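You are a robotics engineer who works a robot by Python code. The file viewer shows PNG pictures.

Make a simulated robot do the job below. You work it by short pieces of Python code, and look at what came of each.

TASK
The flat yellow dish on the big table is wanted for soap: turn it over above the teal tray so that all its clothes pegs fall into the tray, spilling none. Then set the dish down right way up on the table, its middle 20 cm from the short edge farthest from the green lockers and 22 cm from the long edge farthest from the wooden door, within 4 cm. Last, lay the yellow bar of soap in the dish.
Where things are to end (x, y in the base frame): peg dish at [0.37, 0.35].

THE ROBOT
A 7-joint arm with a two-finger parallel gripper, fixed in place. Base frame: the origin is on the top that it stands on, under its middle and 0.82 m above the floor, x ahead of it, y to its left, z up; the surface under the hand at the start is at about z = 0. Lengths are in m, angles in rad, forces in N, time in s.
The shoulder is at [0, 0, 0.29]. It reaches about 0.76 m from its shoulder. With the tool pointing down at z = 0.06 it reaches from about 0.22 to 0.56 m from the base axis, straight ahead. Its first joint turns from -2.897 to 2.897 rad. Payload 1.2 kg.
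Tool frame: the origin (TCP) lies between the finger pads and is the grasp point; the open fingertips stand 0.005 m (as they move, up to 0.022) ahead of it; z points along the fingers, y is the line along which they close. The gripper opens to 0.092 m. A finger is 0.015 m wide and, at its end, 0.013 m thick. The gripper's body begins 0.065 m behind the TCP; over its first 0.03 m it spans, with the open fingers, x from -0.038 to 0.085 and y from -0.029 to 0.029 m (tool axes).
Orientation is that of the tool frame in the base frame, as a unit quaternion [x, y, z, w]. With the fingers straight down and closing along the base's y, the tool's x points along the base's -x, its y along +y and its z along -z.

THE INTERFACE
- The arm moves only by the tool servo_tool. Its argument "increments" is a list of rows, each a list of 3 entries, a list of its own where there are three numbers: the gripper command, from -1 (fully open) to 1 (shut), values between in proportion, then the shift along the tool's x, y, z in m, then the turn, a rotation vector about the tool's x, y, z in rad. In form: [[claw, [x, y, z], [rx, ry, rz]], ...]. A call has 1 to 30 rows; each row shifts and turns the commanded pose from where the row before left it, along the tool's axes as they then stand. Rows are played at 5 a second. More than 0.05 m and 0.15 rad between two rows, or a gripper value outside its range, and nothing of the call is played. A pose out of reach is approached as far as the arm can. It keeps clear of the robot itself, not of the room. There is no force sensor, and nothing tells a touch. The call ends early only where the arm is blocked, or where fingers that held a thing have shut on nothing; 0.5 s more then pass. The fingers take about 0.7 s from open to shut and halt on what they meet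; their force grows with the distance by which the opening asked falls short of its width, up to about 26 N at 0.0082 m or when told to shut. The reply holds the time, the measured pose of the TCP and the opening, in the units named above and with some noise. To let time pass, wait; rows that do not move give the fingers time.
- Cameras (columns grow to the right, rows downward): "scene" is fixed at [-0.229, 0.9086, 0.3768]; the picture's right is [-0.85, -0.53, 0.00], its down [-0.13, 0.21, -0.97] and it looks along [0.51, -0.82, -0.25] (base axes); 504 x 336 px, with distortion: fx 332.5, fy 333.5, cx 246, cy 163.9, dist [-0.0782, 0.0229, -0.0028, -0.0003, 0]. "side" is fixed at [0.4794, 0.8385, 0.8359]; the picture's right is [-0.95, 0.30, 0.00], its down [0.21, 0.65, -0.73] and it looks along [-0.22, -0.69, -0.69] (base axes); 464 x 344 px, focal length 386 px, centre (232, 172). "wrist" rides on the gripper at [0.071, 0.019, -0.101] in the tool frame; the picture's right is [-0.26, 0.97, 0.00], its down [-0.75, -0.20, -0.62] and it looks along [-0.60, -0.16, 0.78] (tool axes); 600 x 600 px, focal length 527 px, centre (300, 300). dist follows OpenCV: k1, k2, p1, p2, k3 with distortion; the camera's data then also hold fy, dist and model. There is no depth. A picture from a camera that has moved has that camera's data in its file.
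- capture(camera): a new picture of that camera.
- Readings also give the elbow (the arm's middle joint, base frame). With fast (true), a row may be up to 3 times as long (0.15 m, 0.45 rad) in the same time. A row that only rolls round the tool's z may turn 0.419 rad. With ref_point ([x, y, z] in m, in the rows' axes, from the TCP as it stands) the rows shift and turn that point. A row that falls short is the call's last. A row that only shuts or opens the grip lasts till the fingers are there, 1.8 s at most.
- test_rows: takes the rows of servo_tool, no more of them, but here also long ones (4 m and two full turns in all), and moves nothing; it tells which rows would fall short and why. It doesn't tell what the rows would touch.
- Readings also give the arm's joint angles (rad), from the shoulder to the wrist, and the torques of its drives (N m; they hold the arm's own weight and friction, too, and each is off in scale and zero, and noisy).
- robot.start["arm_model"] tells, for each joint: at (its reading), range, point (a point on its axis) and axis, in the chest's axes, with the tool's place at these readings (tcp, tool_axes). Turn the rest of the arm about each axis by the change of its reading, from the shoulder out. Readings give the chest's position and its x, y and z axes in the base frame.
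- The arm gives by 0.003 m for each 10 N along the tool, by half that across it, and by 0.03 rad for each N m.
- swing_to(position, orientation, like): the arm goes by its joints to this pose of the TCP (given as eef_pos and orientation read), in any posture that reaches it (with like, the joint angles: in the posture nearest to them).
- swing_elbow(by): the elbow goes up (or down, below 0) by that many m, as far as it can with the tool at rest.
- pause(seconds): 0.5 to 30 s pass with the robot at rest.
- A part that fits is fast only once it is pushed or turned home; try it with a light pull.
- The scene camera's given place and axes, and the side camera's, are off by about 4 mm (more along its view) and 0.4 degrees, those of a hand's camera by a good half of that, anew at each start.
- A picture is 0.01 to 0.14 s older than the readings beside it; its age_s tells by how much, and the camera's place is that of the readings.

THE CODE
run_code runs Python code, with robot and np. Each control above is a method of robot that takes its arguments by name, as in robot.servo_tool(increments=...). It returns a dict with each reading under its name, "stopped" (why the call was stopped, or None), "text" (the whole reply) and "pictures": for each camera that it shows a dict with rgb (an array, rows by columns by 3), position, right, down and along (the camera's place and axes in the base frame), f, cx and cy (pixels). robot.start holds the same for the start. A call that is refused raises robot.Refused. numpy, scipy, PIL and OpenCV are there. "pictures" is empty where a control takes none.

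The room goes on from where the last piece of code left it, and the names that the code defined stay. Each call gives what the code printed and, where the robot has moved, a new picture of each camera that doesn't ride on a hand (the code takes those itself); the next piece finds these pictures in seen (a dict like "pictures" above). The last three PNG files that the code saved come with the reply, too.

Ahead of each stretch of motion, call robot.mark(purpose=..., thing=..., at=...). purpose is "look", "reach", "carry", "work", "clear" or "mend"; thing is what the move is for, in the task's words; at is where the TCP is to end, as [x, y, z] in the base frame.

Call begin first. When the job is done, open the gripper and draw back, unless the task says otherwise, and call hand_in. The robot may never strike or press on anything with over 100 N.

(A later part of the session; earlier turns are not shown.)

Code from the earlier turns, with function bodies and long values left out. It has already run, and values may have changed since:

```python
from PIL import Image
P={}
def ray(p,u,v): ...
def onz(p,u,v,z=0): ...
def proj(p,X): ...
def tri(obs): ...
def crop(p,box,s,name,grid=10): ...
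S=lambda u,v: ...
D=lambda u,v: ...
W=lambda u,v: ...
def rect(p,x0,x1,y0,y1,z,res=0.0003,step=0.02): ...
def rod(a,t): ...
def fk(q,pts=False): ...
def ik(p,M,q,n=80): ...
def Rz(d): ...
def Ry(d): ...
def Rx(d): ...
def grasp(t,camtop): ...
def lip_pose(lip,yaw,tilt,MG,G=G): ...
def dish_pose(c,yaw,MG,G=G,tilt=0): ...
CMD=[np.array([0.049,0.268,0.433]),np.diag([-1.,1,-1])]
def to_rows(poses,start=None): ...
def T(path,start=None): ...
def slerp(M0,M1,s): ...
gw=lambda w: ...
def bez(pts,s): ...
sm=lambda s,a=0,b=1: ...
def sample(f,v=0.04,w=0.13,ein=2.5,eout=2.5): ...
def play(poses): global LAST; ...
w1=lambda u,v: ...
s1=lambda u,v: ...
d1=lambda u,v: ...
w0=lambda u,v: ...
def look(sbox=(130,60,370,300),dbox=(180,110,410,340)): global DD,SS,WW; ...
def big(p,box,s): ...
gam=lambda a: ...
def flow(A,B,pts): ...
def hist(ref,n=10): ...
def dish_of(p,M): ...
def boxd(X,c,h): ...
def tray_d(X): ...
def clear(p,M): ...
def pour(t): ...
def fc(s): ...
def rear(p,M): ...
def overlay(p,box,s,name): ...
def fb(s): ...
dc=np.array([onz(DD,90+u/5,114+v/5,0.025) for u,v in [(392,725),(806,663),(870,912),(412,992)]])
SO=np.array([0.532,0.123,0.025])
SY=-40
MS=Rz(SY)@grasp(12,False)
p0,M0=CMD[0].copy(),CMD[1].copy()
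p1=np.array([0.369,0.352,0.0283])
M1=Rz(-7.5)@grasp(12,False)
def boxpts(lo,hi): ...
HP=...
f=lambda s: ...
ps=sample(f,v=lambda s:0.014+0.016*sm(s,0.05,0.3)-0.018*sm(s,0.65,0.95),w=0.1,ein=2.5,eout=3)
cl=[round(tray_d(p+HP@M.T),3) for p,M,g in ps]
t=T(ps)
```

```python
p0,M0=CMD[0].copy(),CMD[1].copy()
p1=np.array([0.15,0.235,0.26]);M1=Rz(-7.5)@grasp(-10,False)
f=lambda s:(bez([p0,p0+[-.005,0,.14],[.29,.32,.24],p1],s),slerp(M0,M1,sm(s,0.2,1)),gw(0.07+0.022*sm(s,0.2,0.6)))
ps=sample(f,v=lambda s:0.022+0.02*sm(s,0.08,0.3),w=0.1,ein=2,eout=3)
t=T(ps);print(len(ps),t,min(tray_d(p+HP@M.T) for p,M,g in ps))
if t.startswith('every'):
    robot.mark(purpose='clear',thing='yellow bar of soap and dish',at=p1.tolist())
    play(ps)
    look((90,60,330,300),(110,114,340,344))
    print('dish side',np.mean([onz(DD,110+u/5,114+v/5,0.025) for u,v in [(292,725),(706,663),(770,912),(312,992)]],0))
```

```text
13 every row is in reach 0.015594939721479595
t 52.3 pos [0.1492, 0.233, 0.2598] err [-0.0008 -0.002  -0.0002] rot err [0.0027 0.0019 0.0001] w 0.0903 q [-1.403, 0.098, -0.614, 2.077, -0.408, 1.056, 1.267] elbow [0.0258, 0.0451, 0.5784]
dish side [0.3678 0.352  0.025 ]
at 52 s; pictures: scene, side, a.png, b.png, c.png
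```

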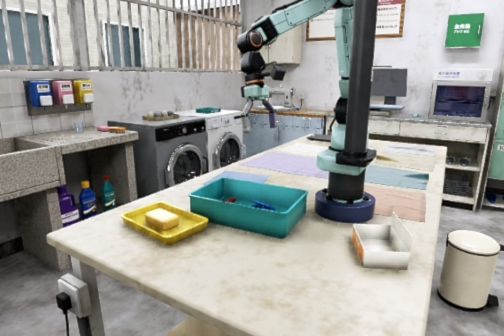

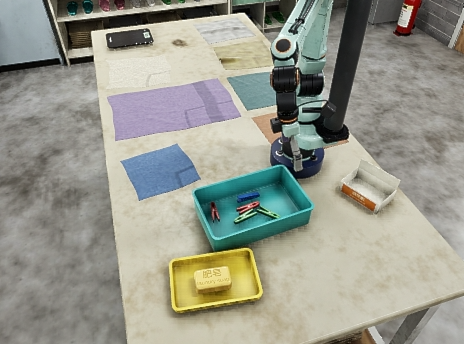

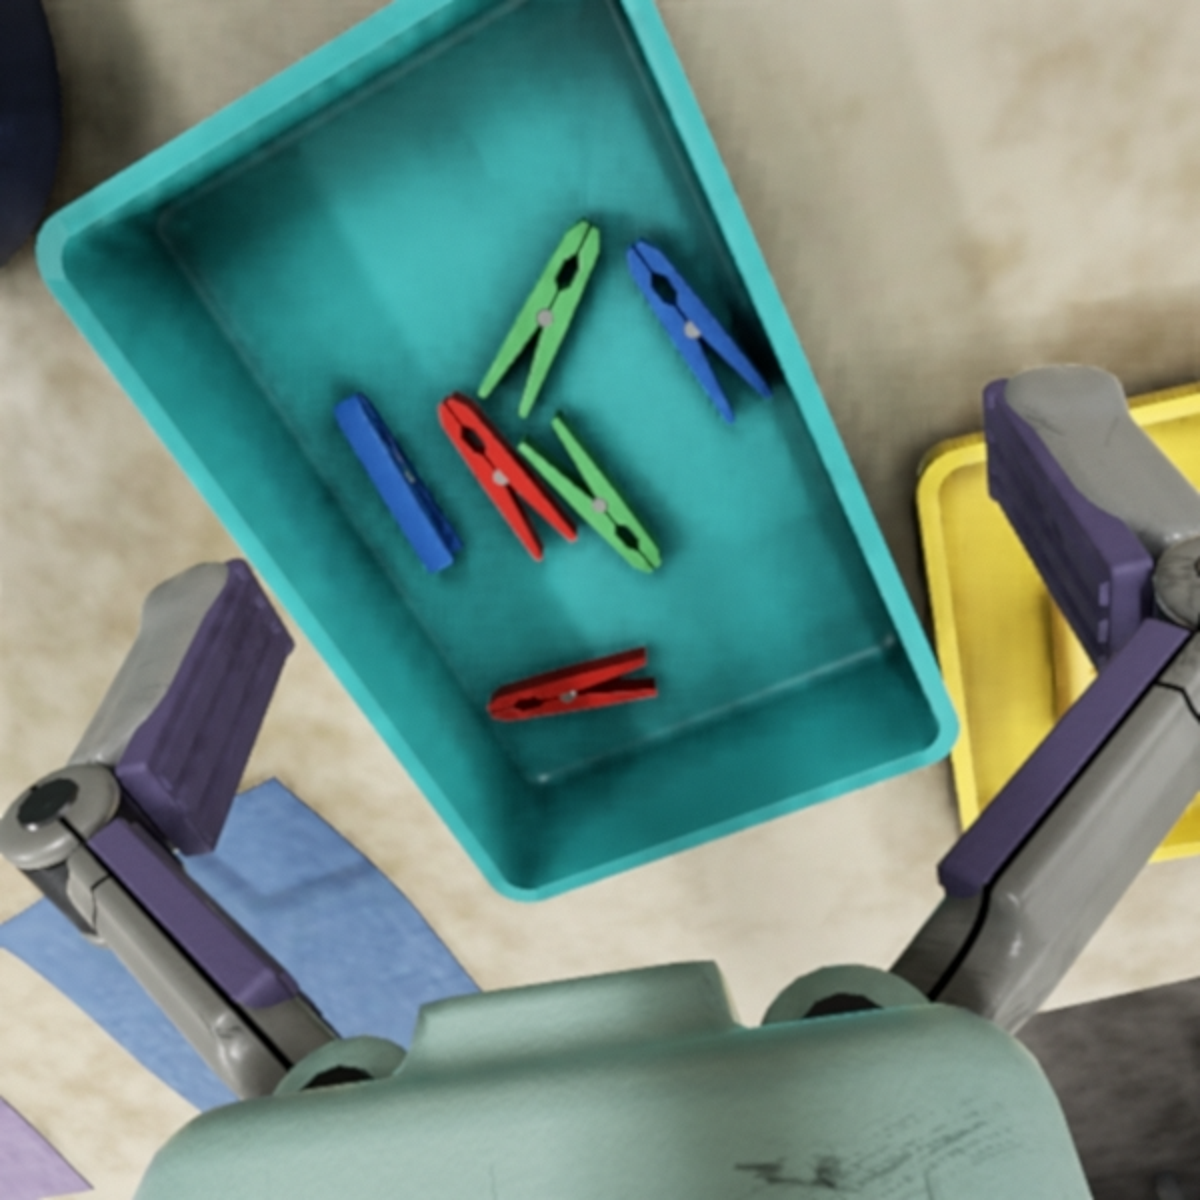

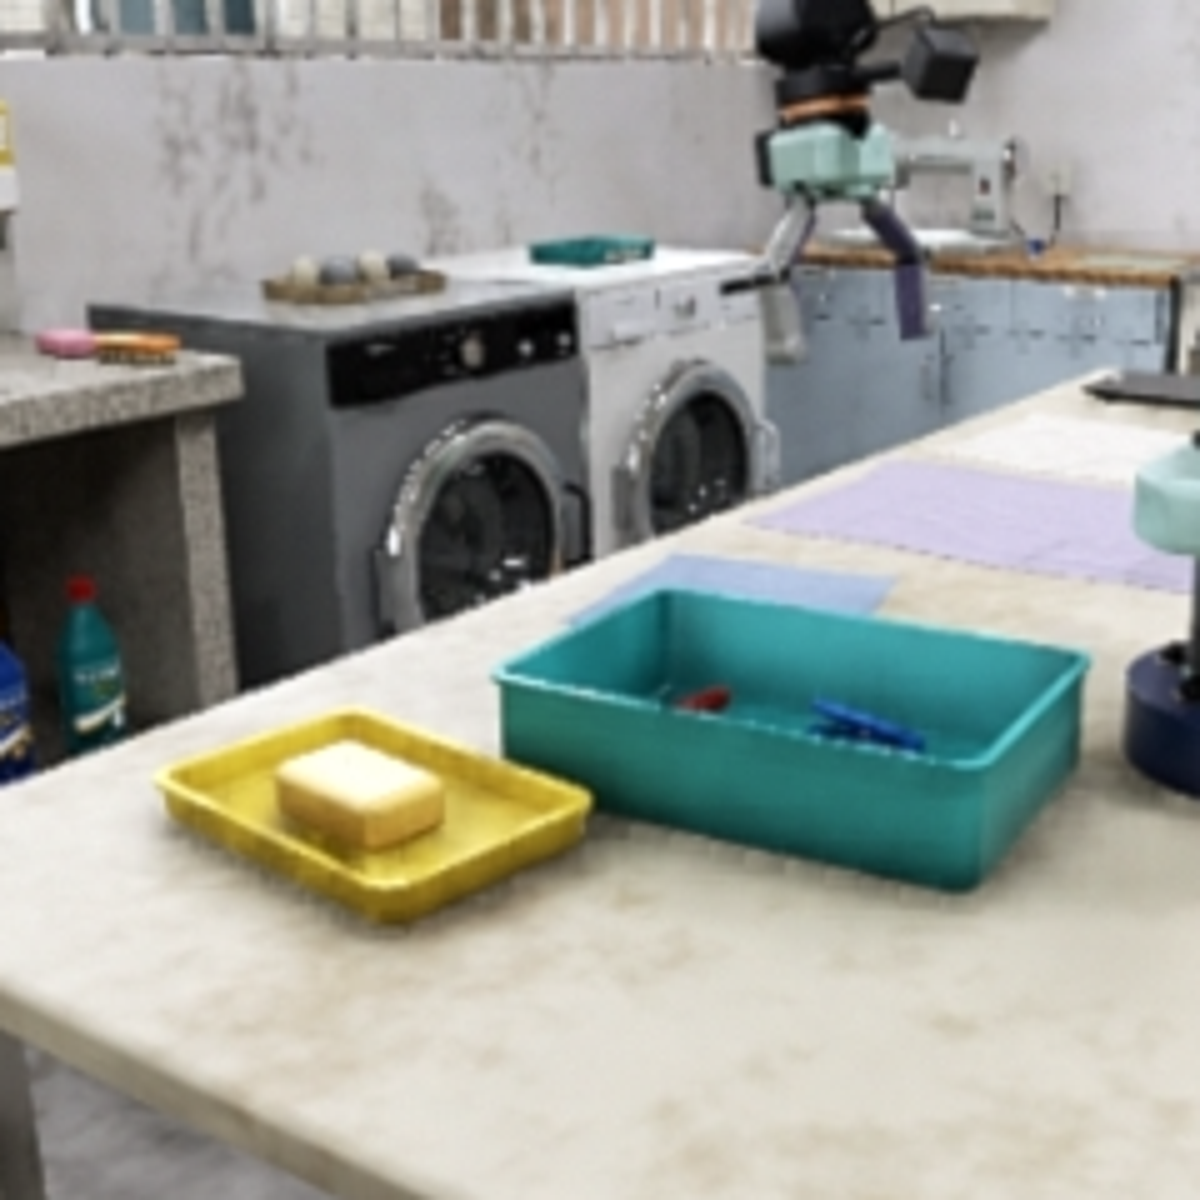

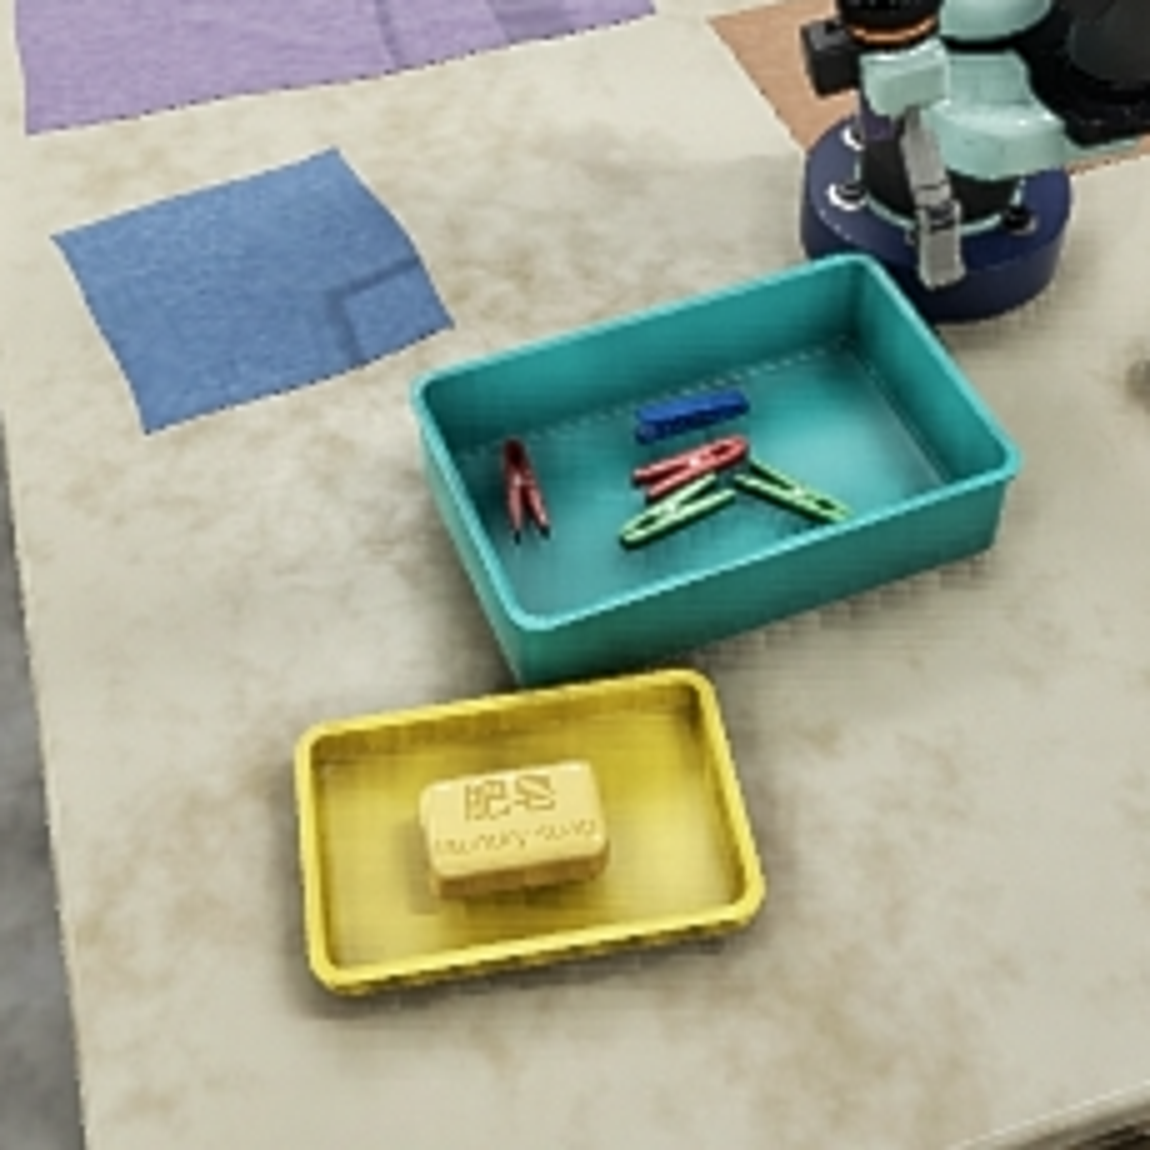

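Request:
hand_in()

```text
Handed in.
```

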